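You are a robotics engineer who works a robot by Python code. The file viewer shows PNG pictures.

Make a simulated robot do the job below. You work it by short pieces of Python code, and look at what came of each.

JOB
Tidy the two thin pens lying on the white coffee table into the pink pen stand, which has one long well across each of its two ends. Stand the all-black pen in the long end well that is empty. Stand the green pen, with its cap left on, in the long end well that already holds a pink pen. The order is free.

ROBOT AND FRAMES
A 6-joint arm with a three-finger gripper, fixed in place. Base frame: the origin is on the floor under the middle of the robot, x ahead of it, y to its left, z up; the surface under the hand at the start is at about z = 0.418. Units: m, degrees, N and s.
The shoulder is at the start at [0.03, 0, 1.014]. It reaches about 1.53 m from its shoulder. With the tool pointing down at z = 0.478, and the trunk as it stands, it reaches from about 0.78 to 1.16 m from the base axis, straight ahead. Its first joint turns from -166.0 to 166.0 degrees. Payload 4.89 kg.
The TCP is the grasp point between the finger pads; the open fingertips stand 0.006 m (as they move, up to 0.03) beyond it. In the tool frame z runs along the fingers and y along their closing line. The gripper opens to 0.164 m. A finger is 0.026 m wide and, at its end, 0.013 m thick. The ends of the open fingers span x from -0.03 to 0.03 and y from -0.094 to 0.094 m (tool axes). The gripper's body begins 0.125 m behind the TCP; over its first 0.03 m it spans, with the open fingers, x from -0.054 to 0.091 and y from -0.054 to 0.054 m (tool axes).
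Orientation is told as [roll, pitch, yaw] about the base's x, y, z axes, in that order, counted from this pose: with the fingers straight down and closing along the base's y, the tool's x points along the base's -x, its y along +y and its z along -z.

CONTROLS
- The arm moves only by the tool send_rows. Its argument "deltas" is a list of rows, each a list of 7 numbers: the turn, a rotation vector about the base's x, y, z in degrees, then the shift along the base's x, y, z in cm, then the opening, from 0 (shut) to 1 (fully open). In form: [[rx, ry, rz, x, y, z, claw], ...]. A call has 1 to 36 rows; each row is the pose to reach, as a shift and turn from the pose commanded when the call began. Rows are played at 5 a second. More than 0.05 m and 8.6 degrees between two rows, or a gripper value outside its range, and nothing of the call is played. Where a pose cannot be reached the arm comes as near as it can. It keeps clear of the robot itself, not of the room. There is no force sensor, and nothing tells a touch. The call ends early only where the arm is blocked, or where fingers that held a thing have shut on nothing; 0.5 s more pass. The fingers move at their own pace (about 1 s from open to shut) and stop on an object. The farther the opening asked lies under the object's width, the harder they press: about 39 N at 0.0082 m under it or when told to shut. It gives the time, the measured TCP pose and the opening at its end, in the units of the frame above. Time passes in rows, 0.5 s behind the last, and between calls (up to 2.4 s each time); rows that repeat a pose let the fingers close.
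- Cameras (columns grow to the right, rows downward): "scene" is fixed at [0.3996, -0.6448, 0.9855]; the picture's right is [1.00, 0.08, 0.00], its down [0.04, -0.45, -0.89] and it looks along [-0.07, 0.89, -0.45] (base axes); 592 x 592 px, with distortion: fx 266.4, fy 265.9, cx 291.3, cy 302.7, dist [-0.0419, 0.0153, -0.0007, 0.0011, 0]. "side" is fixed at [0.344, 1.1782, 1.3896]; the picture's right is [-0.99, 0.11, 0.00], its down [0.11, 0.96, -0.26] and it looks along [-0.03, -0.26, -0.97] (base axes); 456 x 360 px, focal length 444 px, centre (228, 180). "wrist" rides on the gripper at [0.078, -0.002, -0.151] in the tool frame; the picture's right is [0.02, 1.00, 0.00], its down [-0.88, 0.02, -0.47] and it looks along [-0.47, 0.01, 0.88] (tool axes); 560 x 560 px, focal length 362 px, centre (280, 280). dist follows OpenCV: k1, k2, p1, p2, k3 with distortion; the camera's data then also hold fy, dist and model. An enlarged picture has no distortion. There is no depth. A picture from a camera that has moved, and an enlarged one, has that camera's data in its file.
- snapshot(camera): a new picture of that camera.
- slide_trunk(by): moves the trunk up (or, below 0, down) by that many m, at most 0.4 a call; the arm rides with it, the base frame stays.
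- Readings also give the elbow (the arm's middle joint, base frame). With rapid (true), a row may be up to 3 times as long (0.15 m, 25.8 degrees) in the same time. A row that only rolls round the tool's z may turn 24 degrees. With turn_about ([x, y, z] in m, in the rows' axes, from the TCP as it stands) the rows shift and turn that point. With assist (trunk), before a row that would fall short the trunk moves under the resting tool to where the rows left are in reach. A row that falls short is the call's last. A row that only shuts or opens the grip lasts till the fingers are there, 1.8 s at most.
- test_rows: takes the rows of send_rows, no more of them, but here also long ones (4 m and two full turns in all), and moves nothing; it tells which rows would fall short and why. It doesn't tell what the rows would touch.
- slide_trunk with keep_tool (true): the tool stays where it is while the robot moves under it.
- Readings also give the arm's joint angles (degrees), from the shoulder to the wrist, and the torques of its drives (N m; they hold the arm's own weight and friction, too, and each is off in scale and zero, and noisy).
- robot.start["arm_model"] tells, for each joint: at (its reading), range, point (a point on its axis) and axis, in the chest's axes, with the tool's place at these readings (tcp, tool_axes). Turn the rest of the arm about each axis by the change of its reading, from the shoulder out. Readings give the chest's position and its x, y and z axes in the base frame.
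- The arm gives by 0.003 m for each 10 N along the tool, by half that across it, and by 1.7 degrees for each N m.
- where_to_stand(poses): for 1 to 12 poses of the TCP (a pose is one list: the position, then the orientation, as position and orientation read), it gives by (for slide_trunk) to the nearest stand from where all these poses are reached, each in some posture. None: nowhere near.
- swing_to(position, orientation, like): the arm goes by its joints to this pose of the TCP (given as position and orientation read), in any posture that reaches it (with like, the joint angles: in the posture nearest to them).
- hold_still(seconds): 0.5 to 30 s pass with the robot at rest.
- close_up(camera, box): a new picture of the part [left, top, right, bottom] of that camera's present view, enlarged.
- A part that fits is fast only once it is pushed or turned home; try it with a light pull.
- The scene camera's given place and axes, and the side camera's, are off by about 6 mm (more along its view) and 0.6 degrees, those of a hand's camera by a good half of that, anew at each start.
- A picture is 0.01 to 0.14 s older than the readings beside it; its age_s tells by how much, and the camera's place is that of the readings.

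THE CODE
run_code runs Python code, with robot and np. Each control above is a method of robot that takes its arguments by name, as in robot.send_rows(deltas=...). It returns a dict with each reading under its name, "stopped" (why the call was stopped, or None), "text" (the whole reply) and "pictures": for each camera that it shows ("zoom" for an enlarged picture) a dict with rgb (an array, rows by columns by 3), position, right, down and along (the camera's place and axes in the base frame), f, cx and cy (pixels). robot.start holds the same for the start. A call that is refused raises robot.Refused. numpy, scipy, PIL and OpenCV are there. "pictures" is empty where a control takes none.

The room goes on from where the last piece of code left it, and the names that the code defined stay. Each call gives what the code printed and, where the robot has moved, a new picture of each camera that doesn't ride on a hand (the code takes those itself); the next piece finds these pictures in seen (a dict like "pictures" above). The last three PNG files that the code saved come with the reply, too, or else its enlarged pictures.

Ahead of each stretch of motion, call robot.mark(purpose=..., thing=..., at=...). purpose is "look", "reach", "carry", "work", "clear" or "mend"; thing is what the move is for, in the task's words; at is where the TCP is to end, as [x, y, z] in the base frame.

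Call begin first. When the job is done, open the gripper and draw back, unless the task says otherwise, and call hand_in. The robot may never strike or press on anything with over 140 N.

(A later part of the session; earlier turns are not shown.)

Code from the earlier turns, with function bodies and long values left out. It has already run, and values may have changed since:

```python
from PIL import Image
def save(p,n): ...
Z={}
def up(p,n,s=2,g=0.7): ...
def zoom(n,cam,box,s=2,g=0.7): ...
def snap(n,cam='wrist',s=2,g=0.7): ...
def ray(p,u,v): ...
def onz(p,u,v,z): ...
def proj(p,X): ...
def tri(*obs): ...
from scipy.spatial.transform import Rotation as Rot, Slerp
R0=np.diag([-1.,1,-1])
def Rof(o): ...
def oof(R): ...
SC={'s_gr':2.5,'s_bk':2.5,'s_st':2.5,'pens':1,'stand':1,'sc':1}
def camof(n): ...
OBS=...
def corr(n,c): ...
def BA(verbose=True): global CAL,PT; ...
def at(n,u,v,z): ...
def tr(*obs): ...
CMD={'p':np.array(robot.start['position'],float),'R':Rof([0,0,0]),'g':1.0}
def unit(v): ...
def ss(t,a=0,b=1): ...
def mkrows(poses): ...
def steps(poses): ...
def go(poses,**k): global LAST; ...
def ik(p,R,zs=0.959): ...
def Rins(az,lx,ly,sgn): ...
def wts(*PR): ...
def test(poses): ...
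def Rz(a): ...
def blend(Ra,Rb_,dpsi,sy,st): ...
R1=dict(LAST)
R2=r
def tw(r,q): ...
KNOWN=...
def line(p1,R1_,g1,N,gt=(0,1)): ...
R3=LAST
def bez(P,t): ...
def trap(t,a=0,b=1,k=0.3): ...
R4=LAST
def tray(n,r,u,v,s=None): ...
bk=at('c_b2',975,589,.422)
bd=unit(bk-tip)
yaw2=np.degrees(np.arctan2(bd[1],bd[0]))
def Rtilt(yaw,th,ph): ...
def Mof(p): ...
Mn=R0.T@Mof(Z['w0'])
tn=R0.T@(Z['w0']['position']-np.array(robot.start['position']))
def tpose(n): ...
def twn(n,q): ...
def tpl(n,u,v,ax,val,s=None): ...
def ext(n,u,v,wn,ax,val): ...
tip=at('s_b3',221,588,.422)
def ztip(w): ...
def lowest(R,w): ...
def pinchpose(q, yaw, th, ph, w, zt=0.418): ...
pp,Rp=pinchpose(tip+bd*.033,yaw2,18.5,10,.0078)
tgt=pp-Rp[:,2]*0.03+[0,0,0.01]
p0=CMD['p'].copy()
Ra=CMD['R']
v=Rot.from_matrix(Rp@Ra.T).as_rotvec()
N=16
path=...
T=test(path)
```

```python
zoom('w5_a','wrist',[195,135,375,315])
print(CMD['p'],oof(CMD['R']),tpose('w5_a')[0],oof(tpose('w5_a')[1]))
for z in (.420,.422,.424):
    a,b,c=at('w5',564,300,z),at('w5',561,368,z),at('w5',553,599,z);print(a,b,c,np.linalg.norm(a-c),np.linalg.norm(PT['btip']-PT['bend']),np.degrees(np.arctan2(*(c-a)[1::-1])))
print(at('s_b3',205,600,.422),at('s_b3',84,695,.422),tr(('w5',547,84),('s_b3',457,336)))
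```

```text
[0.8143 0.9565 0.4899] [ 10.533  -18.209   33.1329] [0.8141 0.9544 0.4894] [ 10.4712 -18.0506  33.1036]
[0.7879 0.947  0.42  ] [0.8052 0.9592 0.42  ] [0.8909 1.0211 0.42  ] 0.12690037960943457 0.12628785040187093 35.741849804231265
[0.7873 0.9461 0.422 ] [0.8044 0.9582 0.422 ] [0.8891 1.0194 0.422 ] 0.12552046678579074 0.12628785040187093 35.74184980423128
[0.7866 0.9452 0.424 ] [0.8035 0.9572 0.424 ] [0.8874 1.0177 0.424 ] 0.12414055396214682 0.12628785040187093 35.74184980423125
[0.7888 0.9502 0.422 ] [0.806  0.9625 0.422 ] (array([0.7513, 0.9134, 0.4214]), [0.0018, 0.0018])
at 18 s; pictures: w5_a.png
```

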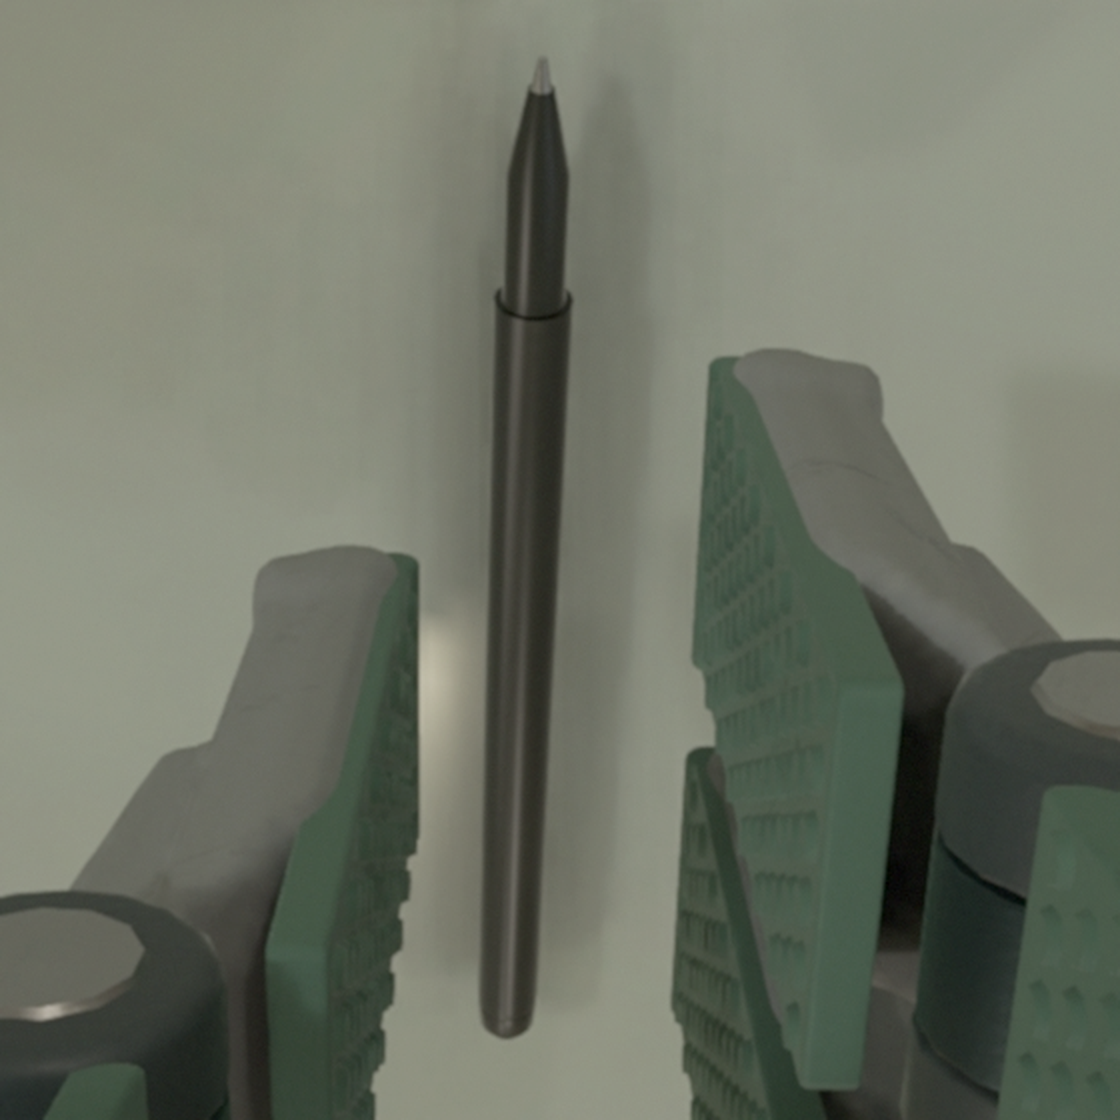

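```python
def atc(n,u,v,z):
    # wrist ray placed by the commanded pose (picture taken at the present pose)
    s=SC.get(n,2);o,d=ray(corr(n,CAL),u/s,v/s);p,R=tpose(n);o=CMD['p']+CMD['R']@R.T@(o-p);d=CMD['R']@R.T@d
    return o+d*(z-o[2])/d[2]
a,sh,c=atc('w5_a',542,90,.4215),atc('w5_a',534,300,.4215),atc('w5_a',507,1026,.4215)
bd=unit(c-a);yaw2=np.degrees(np.arctan2(bd[1],bd[0]));print(a,sh,c,np.linalg.norm(c-a),yaw2)
q0=sh+bd*0.009
pp,Rp=pinchpose(q0,yaw2,18,10,.0078);print(pp,ik(pp,Rp,.9646),pinchpose(q0,yaw2,18,10,.017)[0])
W=0.164
path=line(pp,Rp,0.018/W,5,(0,.4))+[(pp,Rp,0.0052/W)]
T=test(path);print(T);assert T.startswith('every')
go(path);R6=LAST
zoom('w6_a','wrist',[175,120,395,340])
zoom('c_6','scene',[360,245,400,285])
```

```text
[0.7876 0.9486 0.4215] [0.8045 0.9608 0.4215] [0.8909 1.0231 0.4215] 0.12737164504743664 35.798599183340116
[0.818  0.9641 0.4517] (array([-49.5,  83.3, 123.7,   5.3,  70.2,  14.4]), array([0.772, 0.871, 0.73 ])) [0.818  0.964  0.4518]
every row is in reach
time: 20.5
position: [0.8173, 0.9628, 0.4545]
orientation: [10.8, -17.6, 32.5]
gripper_width: 0.0064
joint angles: [-49.5, 83.1, 0.0, 123.8, 5.5, 70.2, 14.4]
joint torques: [-0.56, -80.2, -0.74, -15.77, -0.28, -1.13, 0.48]
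elbow: [0.4132, 0.4482, 1.0358]
joints allow a turn about the tool's z of: [150.0, -180.0]
trunk travel left (down, up): [-0.011, 0.379]
chest position: [0.0009, 0.0, 0.9646]
chest axes: [[1.0, 0.0, 0.0002], [0.0, 1.0, 0.0002], [-0.0002, -0.0002, 1.0]]
at 21 s; pictures: scene, side, w6_a.png, c_6.png
```

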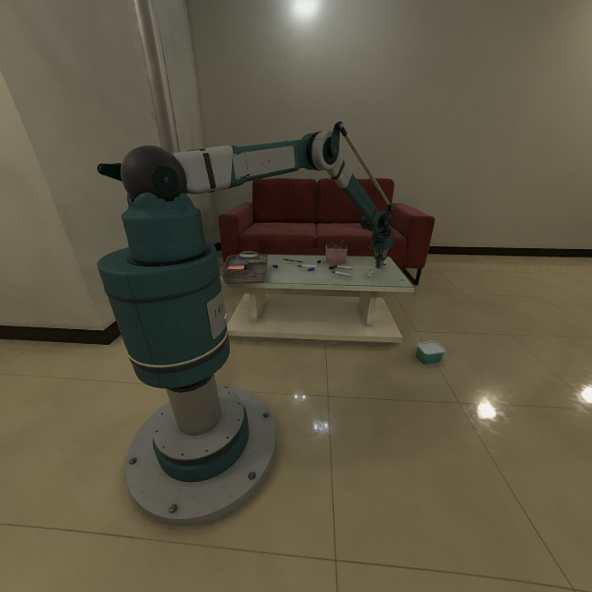

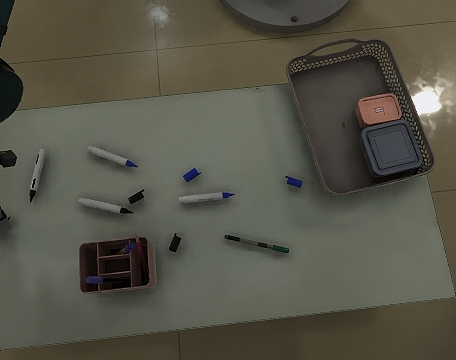

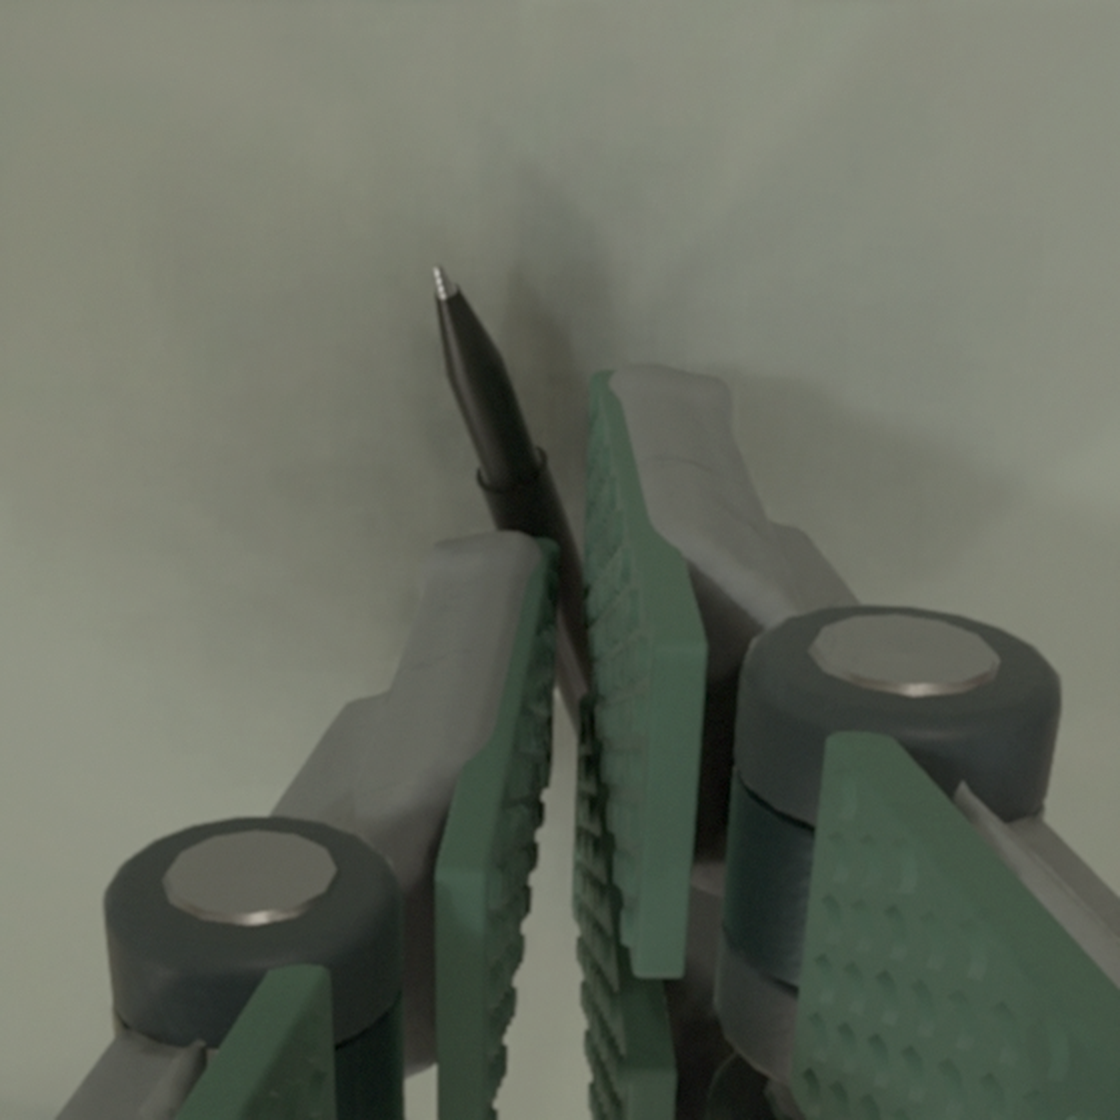

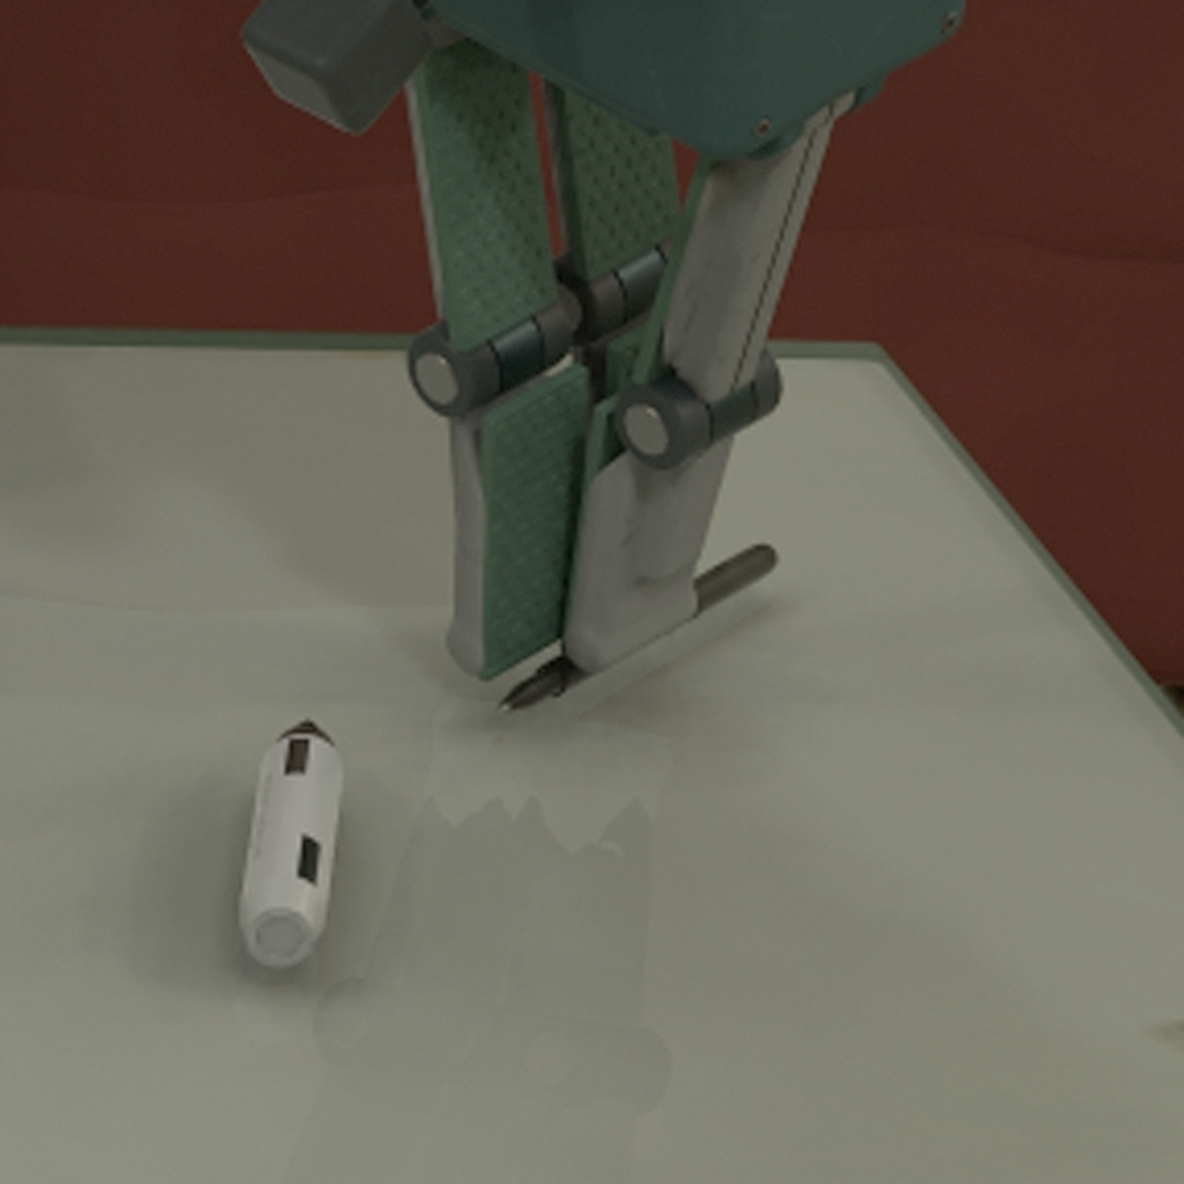

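```python
print(tpose('w6_a')[0],CMD['p'],atc('w6_a',438,267,.419),at('c_6',503,709,.4235),at('c_6',770,555,.4235))
print('front edge',at('c_b2',600,995,.418),at('c_b2',1100,1010,.418))
pd0=CMD['p']+[0,0,0.0008];pd1=pd0+[-0.008,-0.130,0]
robot.mark(purpose='mend',thing='slide the all-black pen into reach',at=[float(x) for x in pd1])
go(line(pd0+[-0.006,-0.03,0],CMD['R'],CMD['g'],6));R7=LAST
zoom('w7_a','wrist',[175,120,395,340],s=1.5);SC['w7_a']=1.5
zoom('c_7','scene',[360,245,400,285],s=1.5);SC['c_7']=1.5
print(tpose('w7_a')[0],CMD['p'])
```

```text
[0.8172 0.964  0.4544] [0.818  0.9641 0.4517] [0.7937 0.9387 0.419 ] [0.7953 0.9415 0.4235] [0.8742 1.0471 0.4235]
front edge [0.7122 0.6919 0.418 ] [0.8455 0.6925 0.418 ]
time: 22.3
position: [0.812, 0.9329, 0.452]
orientation: [10.8, -17.7, 32.5]
gripper_width: 0.0064
joint angles: [-48.7, 80.2, 0.0, 127.8, 5.8, 70.2, 13.6]
joint torques: [-2.07, -81.88, -1.69, -18.46, 0.32, -1.4, 0.42]
elbow: [0.4165, 0.4403, 1.064]
joints allow a turn about the tool's z of: [150.0, -180.0]
trunk travel left (down, up): [-0.011, 0.379]
chest position: [0.0011, 0.0002, 0.9646]
chest axes: [[1.0, 0.0, 0.0], [0.0, 1.0, 0.0], [0.0, 0.0, 1.0]]
[0.8106 0.9328 0.4532] [0.812  0.9341 0.4525]
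at 22 s; pictures: scene, side, w7_a.png, c_7.png
```

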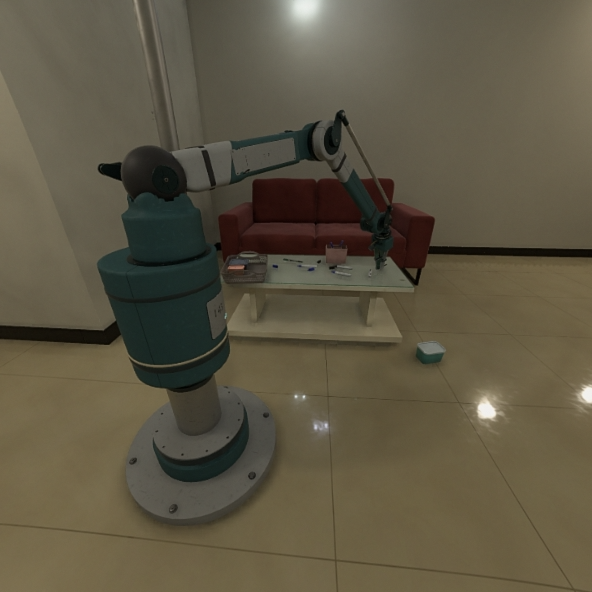

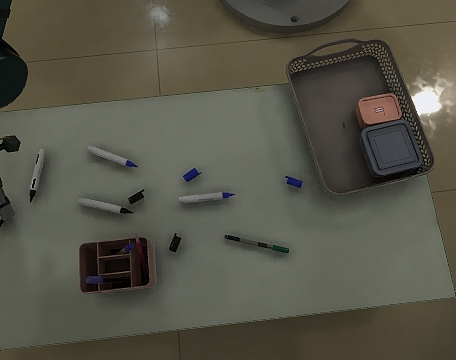

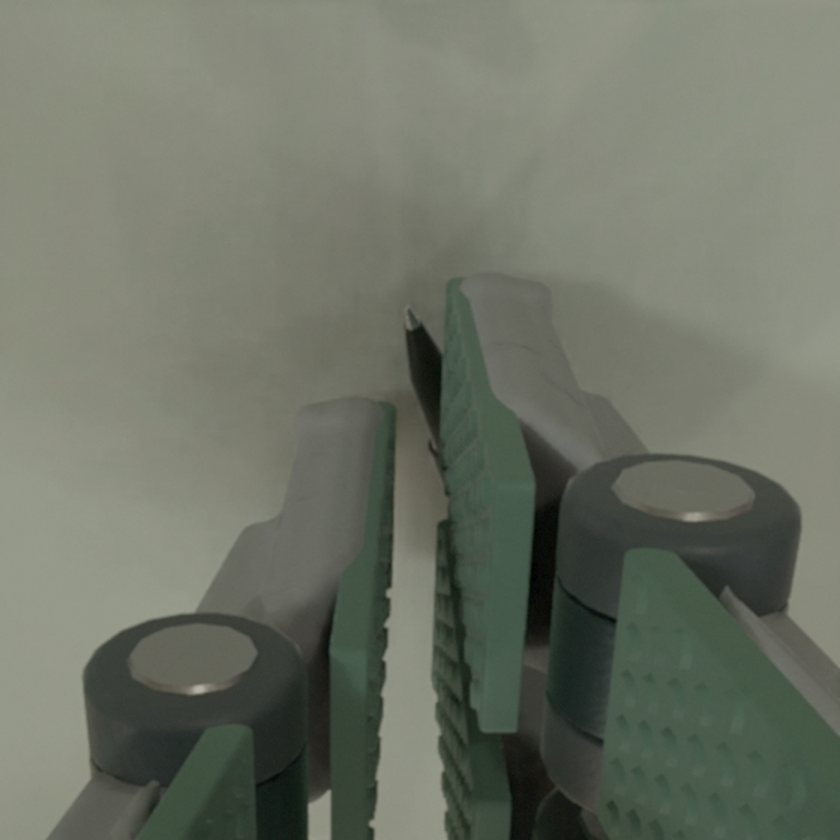

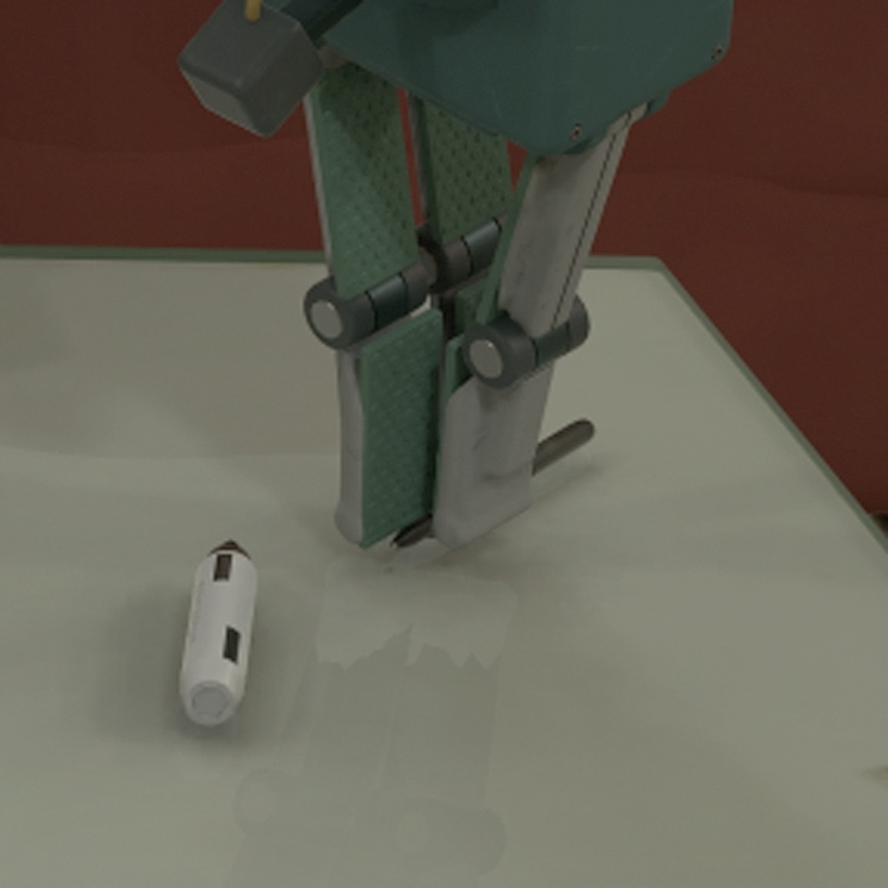

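```python
def zavg(n,cam,box,k=8,s=2,lo=None,hi=None):
    ps=[robot.close_up(camera=cam,box=box)['pictures']['zoom'] for _ in range(k)]
    a=np.mean([np.asarray(p['rgb'],float) for p in ps],0);p=dict(ps[-1]);p['rgb']=a;Z[n]=p;SC[n]=s
    g=a.mean(2);m=np.median(g)
    b=((a-a.reshape(-1,3).mean(0)*m/g.mean())*7+150).clip(0,255).astype(np.uint8)
    Image.fromarray(b).resize((int(a.shape[1]*s),int(a.shape[0]*s)),Image.BICUBIC).save(n+'_e.png');up(p,n+'.png',s)
    return p
zavg('c_7b','scene',[370,259,390,279])
print(atc('w7_a',408,309,.4215),atc('w7_a',408,309,.419),at('c_7',392,544,.4235),at('c_7',588,428,.4235))
```

```text
[0.7942 0.9254 0.4215] [0.7954 0.9268 0.419 ] [0.7973 0.9318 0.4235] [0.8748 1.0366 0.4235]
at 22 s; pictures: c_7b_e.png, c_7b.png
```

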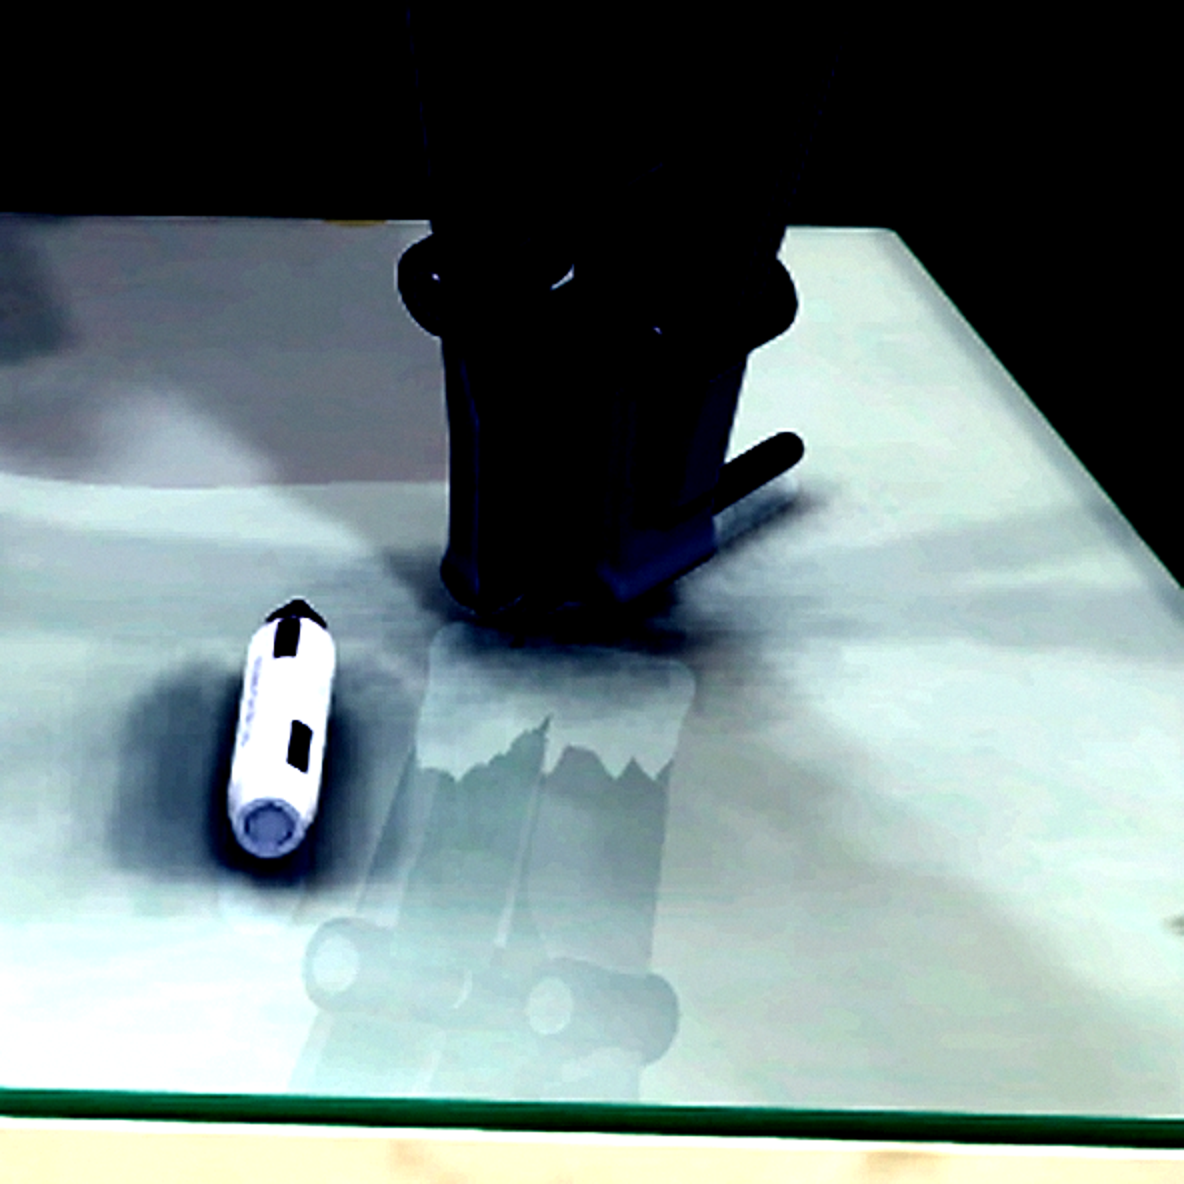

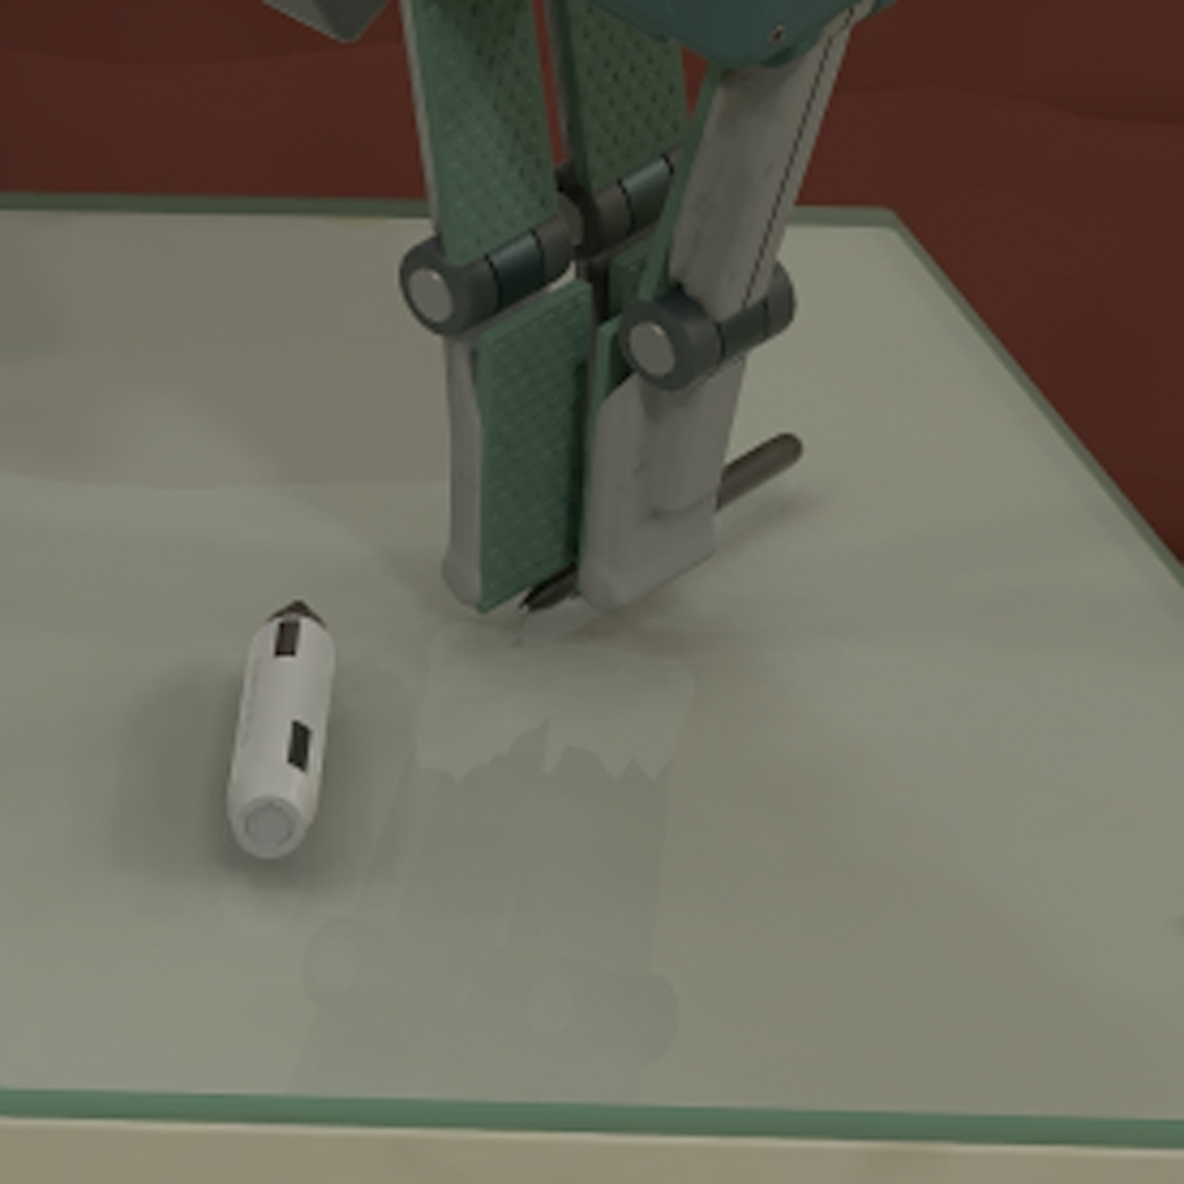

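```python
def mirror(n,a,b,y):
    s=SC.get(n,2);p=corr(n,CAL);o,d=ray(p,a[0]/s,a[1]/s);A=o+d*(y-o[1])/d[1];o,d=ray(p,b[0]/s,b[1]/s);B=o+d*(y-o[1])/d[1]
    return A,'plane',round((A[2]+B[2])/2,4),'h',round((A[2]-B[2])/2,4)
for q,a,b in (([.031,.021,-.044],(430,292),(335,962)),([.014,-.021,-.044],(652,350),(549,1004))):
    X=CMD['p']+CMD['R']@q;print(X,X[2]-.418,mirror('c_7b',a,b,X[1]))
print(mirror('c_7b',(523,611),(517,644),.926))
X=CMD['p']+CMD['R']@[.0295,.0037,ztip(.0064)];print(X,mirror('c_7b',(484,612),(484,622),X[1]))
X=CMD['p']+CMD['R']@[.012,-.014,ztip(.0064)];print(X,mirror('c_7b',(612,611),(612,622),X[1]))
tip=atc('w7_a',408,309,.4219);bd=unit(at('c_7',588,428,.4235)-at('c_7',392,544,.4235));yaw3=np.degrees(np.arctan2(bd[1],bd[0]));print(tip,yaw3)
for s_ in (0.016,0.027):
  for th in (10,11,12,13,14):
    p,R=pinchpose(tip+bd*s_,yaw3,th,th*.75,.0078);print(s_,th,p,ik(p,R,.9538)[0])
```

```text
[0.7682 0.9211 0.4879] 0.06993322993652806 (array([0.7676, 0.9211, 0.4917]), 'plane', np.float64(0.421), 'h', np.float64(0.0707))
[0.8061 0.8963 0.4858] 0.06781348611635762 (array([0.8051, 0.8963, 0.4891]), 'plane', np.float64(0.4209), 'h', np.float64(0.0682))
(array([0.7961, 0.926 , 0.4248]), 'plane', np.float64(0.4213), 'h', np.float64(0.0035))
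[0.7905 0.9306 0.4182] (array([0.7897, 0.9306, 0.4227]), 'plane', np.float64(0.4216), 'h', np.float64(0.0011))
[0.8147 0.9254 0.4205] (array([0.8133, 0.9254, 0.4255]), 'plane', np.float64(0.4243), 'h', np.float64(0.0012))
[0.794  0.9252 0.4219] 53.5522843028044
0.016 10 [0.8114 0.9426 0.4493] [-48.3  86.1 117.7   8.4  80.7  -5.2]
0.016 11 [0.8114 0.942  0.4496] [-48.1  85.4 118.8   9.3  79.8  -5.5]
0.016 12 [0.8114 0.9413 0.4498] [-47.9  84.7 119.8  10.1  78.9  -5.7]
0.016 13 [0.8114 0.9406 0.45  ] [-47.7  84.1 120.7  11.   78.1  -5.9]
0.016 14 [0.8115 0.9399 0.4502] [-47.5  83.5 121.6  11.9  77.2  -6.2]
0.027 10 [0.8179 0.9515 0.4493] [-48.4  88.  115.4   8.4  80.7  -5.2]
0.027 11 [0.8179 0.9508 0.4496] [-48.2  87.2 116.6   9.2  79.8  -5.4]
0.027 12 [0.818  0.9501 0.4498] [-48.   86.4 117.7  10.1  78.9  -5.6]
0.027 13 [0.818  0.9495 0.45  ] [-47.7  85.7 118.7  11.   78.1  -5.9]
0.027 14 [0.818  0.9488 0.4502] [-47.5  85.1 119.7  11.9  77.2  -6.1]
at 22 s; pictures: none, as the robot has not moved
```

```python
print('w6 commanded thumb edge height',(pp+Rp@[.013,-.005,ztip(.0064)])[2]-.418)
def notchpose(q,yaw,th,ph,h,y=-0.0046):
    R=Rtilt(yaw,th,ph);e=np.array([q[0],q[1],.4219])+Rz(yaw)@Rot.from_euler('x',ph,degrees=True).as_matrix()@[0,0,.003]
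    e[2]=.418+h;return e-R@[.013,y,ztip(0)],R
pn,Rn=notchpose(tip+bd*.046,yaw3,22,8,.0046);print(pn,ik(pn,Rn,.9646),'corner',pn[2]+lowest(Rn,0)-.418)
upn=Rz(yaw3)@Rot.from_euler('x',8,degrees=True).as_matrix()@[0,0,1]
hv=pn+upn*0.013
p0=CMD['p'].copy();Ra=CMD['R'];v=Rot.from_matrix(Rn@Ra.T).as_rotvec();N=8
path=[(bez([p0,p0+[0,0,.018],hv+[0,0,.008],hv],trap(t)),Rot.from_rotvec(v*trap(t,.15,1)).as_matrix()@Ra,CMD['g'] if t<.45 else 0) for t in np.linspace(0,1,N+1)[1:]]
print([round(p[2]+lowest(R,0)-.418,4) for p,R,g in path])
T=test(path+[(pn,Rn,0)]);print(steps(path),T);assert T.startswith('every')
go(path)
zoom('w8_a','wrist',[165,80,405,320])
print(tpose('w8_a')[0],CMD['p'])
```

```text
w6 commanded thumb edge height 0.002951077820084358
[0.8225 0.9638 0.4527] (array([-48.4,  83.1, 124.5,  10. ,  68.8,  -5.5]), array([0.787, 0.852, 0.725])) corner -0.00020955062060062923
[np.float64(0.003), np.float64(0.0081), np.float64(0.0136), np.float64(0.0168), np.float64(0.0174), np.float64(0.0158), np.float64(0.0136), np.float64(0.0127)]
(np.float64(0.008675316904182355), np.float64(3.7156684042940236)) every row is in reach
time: 24.5
position: [0.8256, 0.962, 0.4662]
orientation: [8.7, -21.9, 50.3]
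gripper_width: 0.0
joint angles: [-48.2, 82.1, 0.0, 124.4, 10.1, 68.7, -5.5]
joint torques: [-0.68, -83.85, -2.0, -18.37, 0.5, -1.63, 0.56]
elbow: [0.4215, 0.4359, 1.0473]
joints allow a turn about the tool's z of: [170.0, -160.0]
trunk travel left (down, up): [-0.011, 0.379]
chest position: [0.0012, 0.0002, 0.9646]
chest axes: [[1.0, 0.0, -0.0001], [0.0, 1.0, -0.0001], [0.0001, 0.0001, 1.0]]
[0.8227 0.9622 0.4656] [0.824  0.9627 0.4656]
at 25 s; pictures: scene, side, w8_a.png
```

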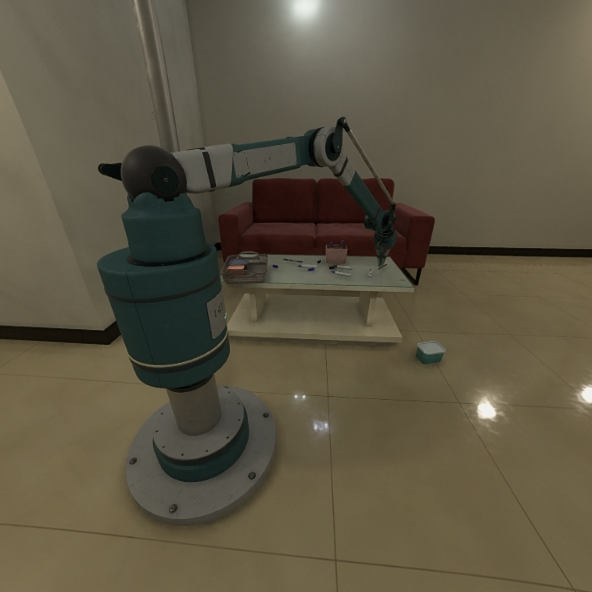

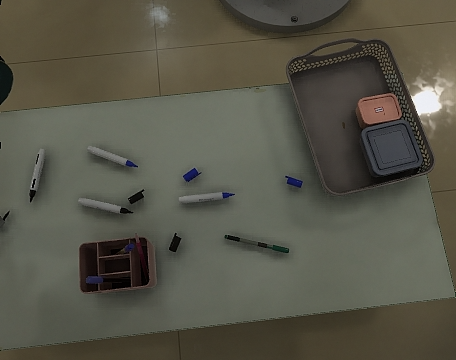

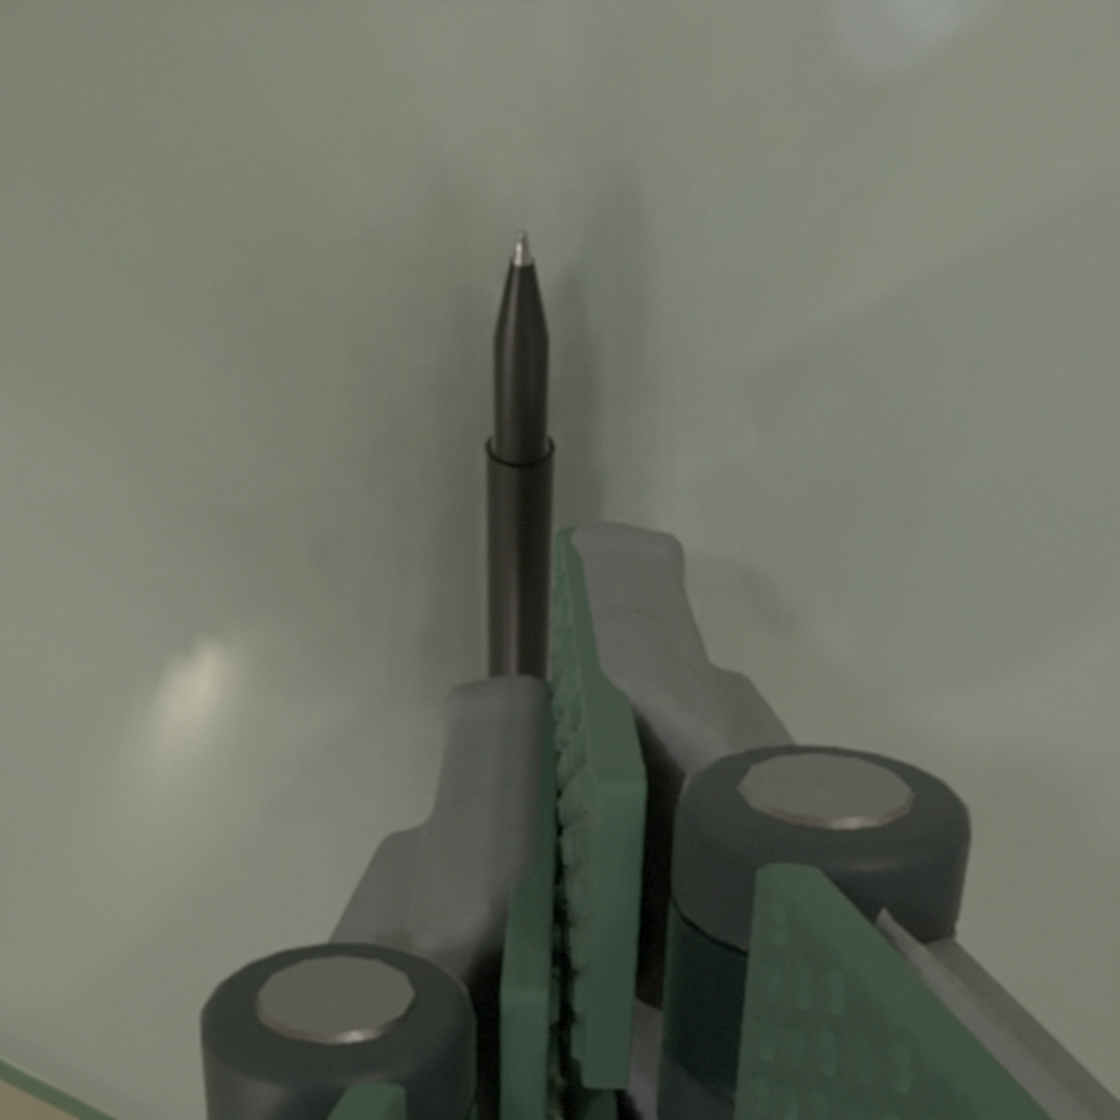

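```python
pn2=pn+Rn[:,1]*0.0002+[0,0,0.0003]
dd=unit([-0.10,-1,0]);pd1=pn2+dd*0.128
robot.mark(purpose='mend',thing='slide the all-black pen into reach',at=[float(x) for x in pd1])
path=line(pn2,Rn,0,4)+[(pn2+dd*0.02*ss(t),Rn,0) for t in np.linspace(0,1,5)[1:]]
go(path)
zoom('w9_a','wrist',[165,80,405,320])
zoom('c_9','scene',[360,245,400,285],s=1.5);SC['c_9']=1.5
print(tpose('w9_a')[0],CMD['p'])
```

```text
time: 26.5
position: [0.8189, 0.9434, 0.4548]
orientation: [8.8, -22.0, 50.1]
gripper_width: 0.0
joint angles: [-47.7, 81.0, 0.0, 127.3, 10.4, 68.7, -6.0]
joint torques: [1.62, -78.96, -1.93, -16.48, -0.28, -0.82, 0.37]
elbow: [0.4231, 0.4316, 1.0583]
joints allow a turn about the tool's z of: [170.0, -160.0]
trunk travel left (down, up): [-0.011, 0.379]
chest position: [0.001, 0.0001, 0.9646]
chest axes: [[1.0, 0.0, 0.0001], [0.0, 1.0, 0.0001], [-0.0001, -0.0001, 1.0]]
[0.8181 0.9425 0.4548] [0.8204 0.944  0.4531]
at 27 s; pictures: scene, side, w9_a.png, c_9.png
```

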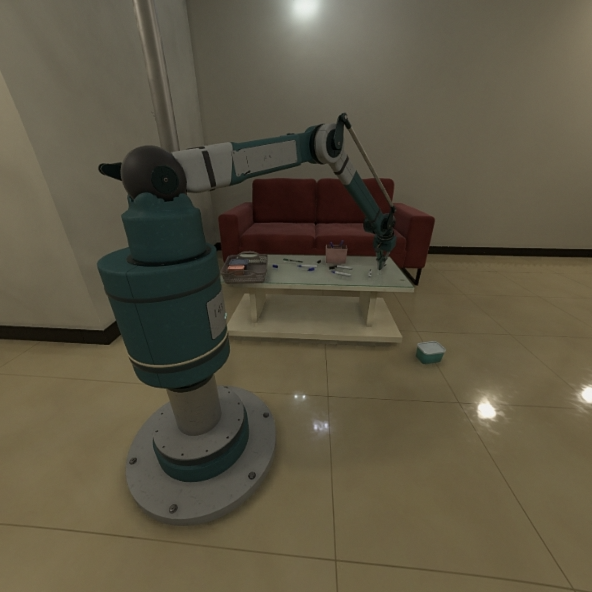

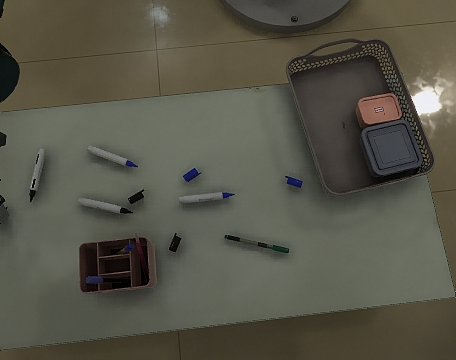

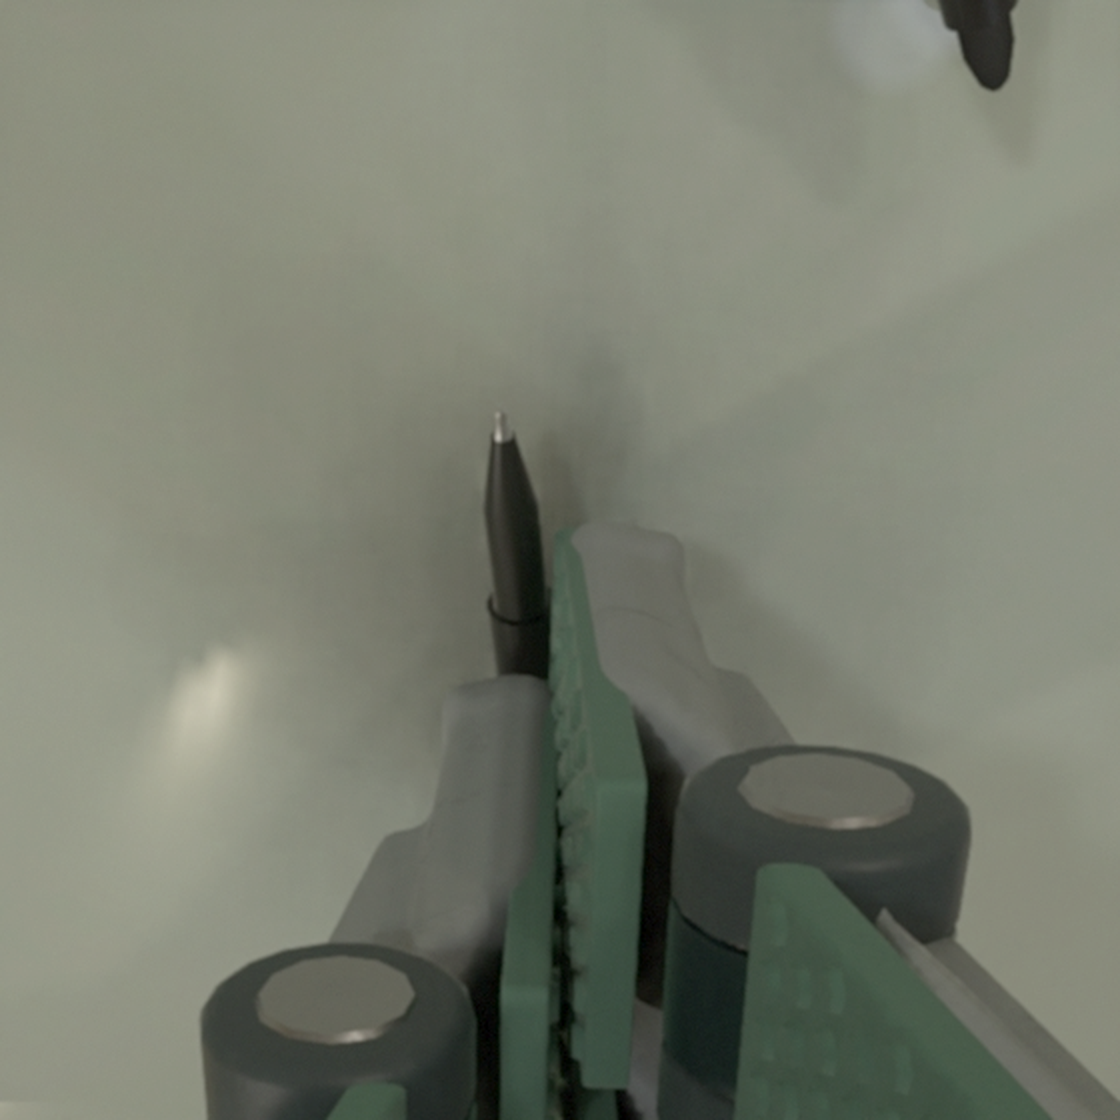

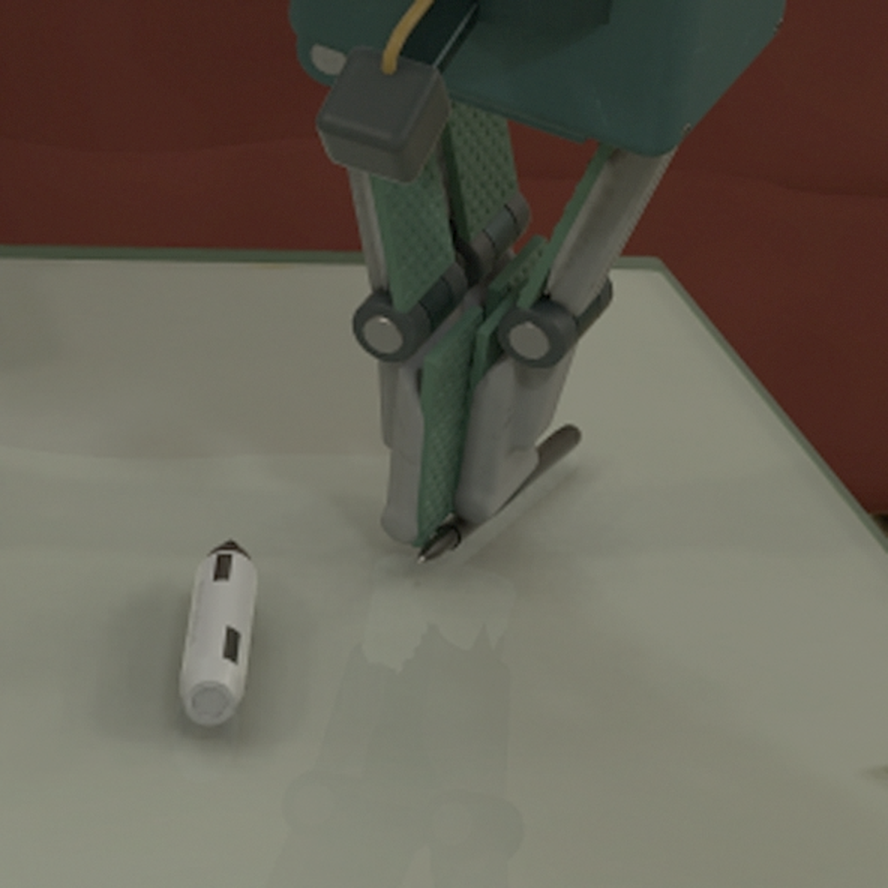

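```python
for n,a,b in (('w8_a',(522,232),(520,447)),('w9_a',(500,412),(519,607))):
    A,B=at(n,*a,.4219),at(n,*b,.4219);print(A,B,np.degrees(np.arctan2(*(B-A)[1::-1])),np.hypot(A[0]-.03,A[1]))
print(at('c_7',392,544,.4245),at('c_7',588,428,.4245));print(at('c_9',420,562,.4245),at('c_9',574,432,.4245))
print('marker tip',at('w9_a',993,88,.426))
```

```text
[0.7935 0.9247 0.4219] [0.8075 0.9438 0.4219] 53.645964408074015 1.1991742959655214
[0.7987 0.9128 0.4219] [0.8114 0.9334 0.4219] 58.3830590245283 1.193381065297244
[0.7966 0.929  0.4245] [0.8739 1.0336 0.4245]
[0.8014 0.9149 0.4245] [0.869  1.0296 0.4245]
marker tip [0.7481 0.9122 0.426 ]
at 27 s; pictures: none, as the robot has not moved
```

```python
def az(a): return np.array([np.cos(np.radians(a)),np.sin(np.radians(a)),0])
wh=0.018
def hookpose(c,yaw,th,ph,h):
    R=Rtilt(yaw,th,ph);return np.array([c[0],c[1],.418+h])-R@[.03,wh/2+.0065,ztip(wh)],R
p1=CMD['p']+az(290)*0.012
path=line(p1,Rn,0,3)
bk=np.array([0.7987,0.9128,0])+az(58.4)*(0.130-0.005)
for th,ph in ((40,-8),(43,-8),(46,-8),(43,-5)):
    p,R=hookpose(bk+az(63)*.008,63,th,ph,.003);print(th,ph,p,ik(p,R,.9538)[0])
ph_,Rh=hookpose(bk+az(63)*.010,63,43,-7,.024);print(ik(ph_,Rh,.9646))
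v=Rot.from_matrix(Rh@Rn.T).as_rotvec();N=10
path+=[(bez([p1,p1+[0,0,.035],ph_+[-0.005,-0.01,.015],ph_],trap(t)),Rot.from_rotvec(v*trap(t,.1,.95)).as_matrix()@Rn,0 if t<.45 else wh/W) for t in np.linspace(0,1,N+1)[1:]]
print([float(round(p[2]+lowest(R,g*W)-.418,4)) for p,R,g in path])
T=test(path);print(steps(path),T);assert T.startswith('every')
robot.mark(purpose='mend',thing='get behind the all-black pen to push it into reach',at=[float(x) for x in ph_-[0,0,.021]])
go(path)
snap('w10')
zoom('c_10','scene',[360,245,400,285],s=1.5);SC['c_10']=1.5
print(tpose('w10')[0],CMD['p'])
```

```text
40 -8 [0.8784 1.026  0.4641] [-49.9  85.1 125.1   3.2  49.4 -17.2]
43 -8 [0.8774 1.0241 0.4643] [-49.6  84.4 127.3   4.6  46.6 -18.3]
46 -8 [0.8764 1.0221 0.4644] [-49.4  84.  129.4   6.2  43.8 -19.6]
43 -5 [0.8794 1.023  0.4638] [-49.   84.7 126.8   8.1  47.4 -19.2]
(array([-49.4,  83.9, 126.7,   5.8,  46.9, -18.6]), array([0.763, 0.857, 0.701]))
[0.0001, 0.0001, 0.0001, 0.0026, 0.0092, 0.0184, 0.0266, 0.0306, 0.0326, 0.0314, 0.0282, 0.0253, 0.0243]
(np.float64(0.021904909641661603), np.float64(4.595802892750001)) every row is in reach
time: 29.5
position: [0.8773, 1.0233, 0.4853]
orientation: [-9.6, -42.7, 69.6]
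gripper_width: 0.0181
joint angles: [-49.4, 83.7, 0.0, 127.0, 5.8, 46.7, -18.6]
joint torques: [-1.31, -85.9, -2.57, -18.27, 0.22, -2.72, 0.11]
elbow: [0.4143, 0.4485, 1.0276]
joints allow a turn about the tool's z of: [190.0, -150.0]
trunk travel left (down, up): [-0.011, 0.379]
chest position: [0.0011, 0.0002, 0.9646]
chest axes: [[1.0, 0.0, 0.0], [0.0, 1.0, 0.0], [0.0, 0.0, 1.0]]
[0.877  1.0237 0.4866] [0.879  1.0255 0.4851]
at 29 s; pictures: scene, side, w10.png, c_10.png
```

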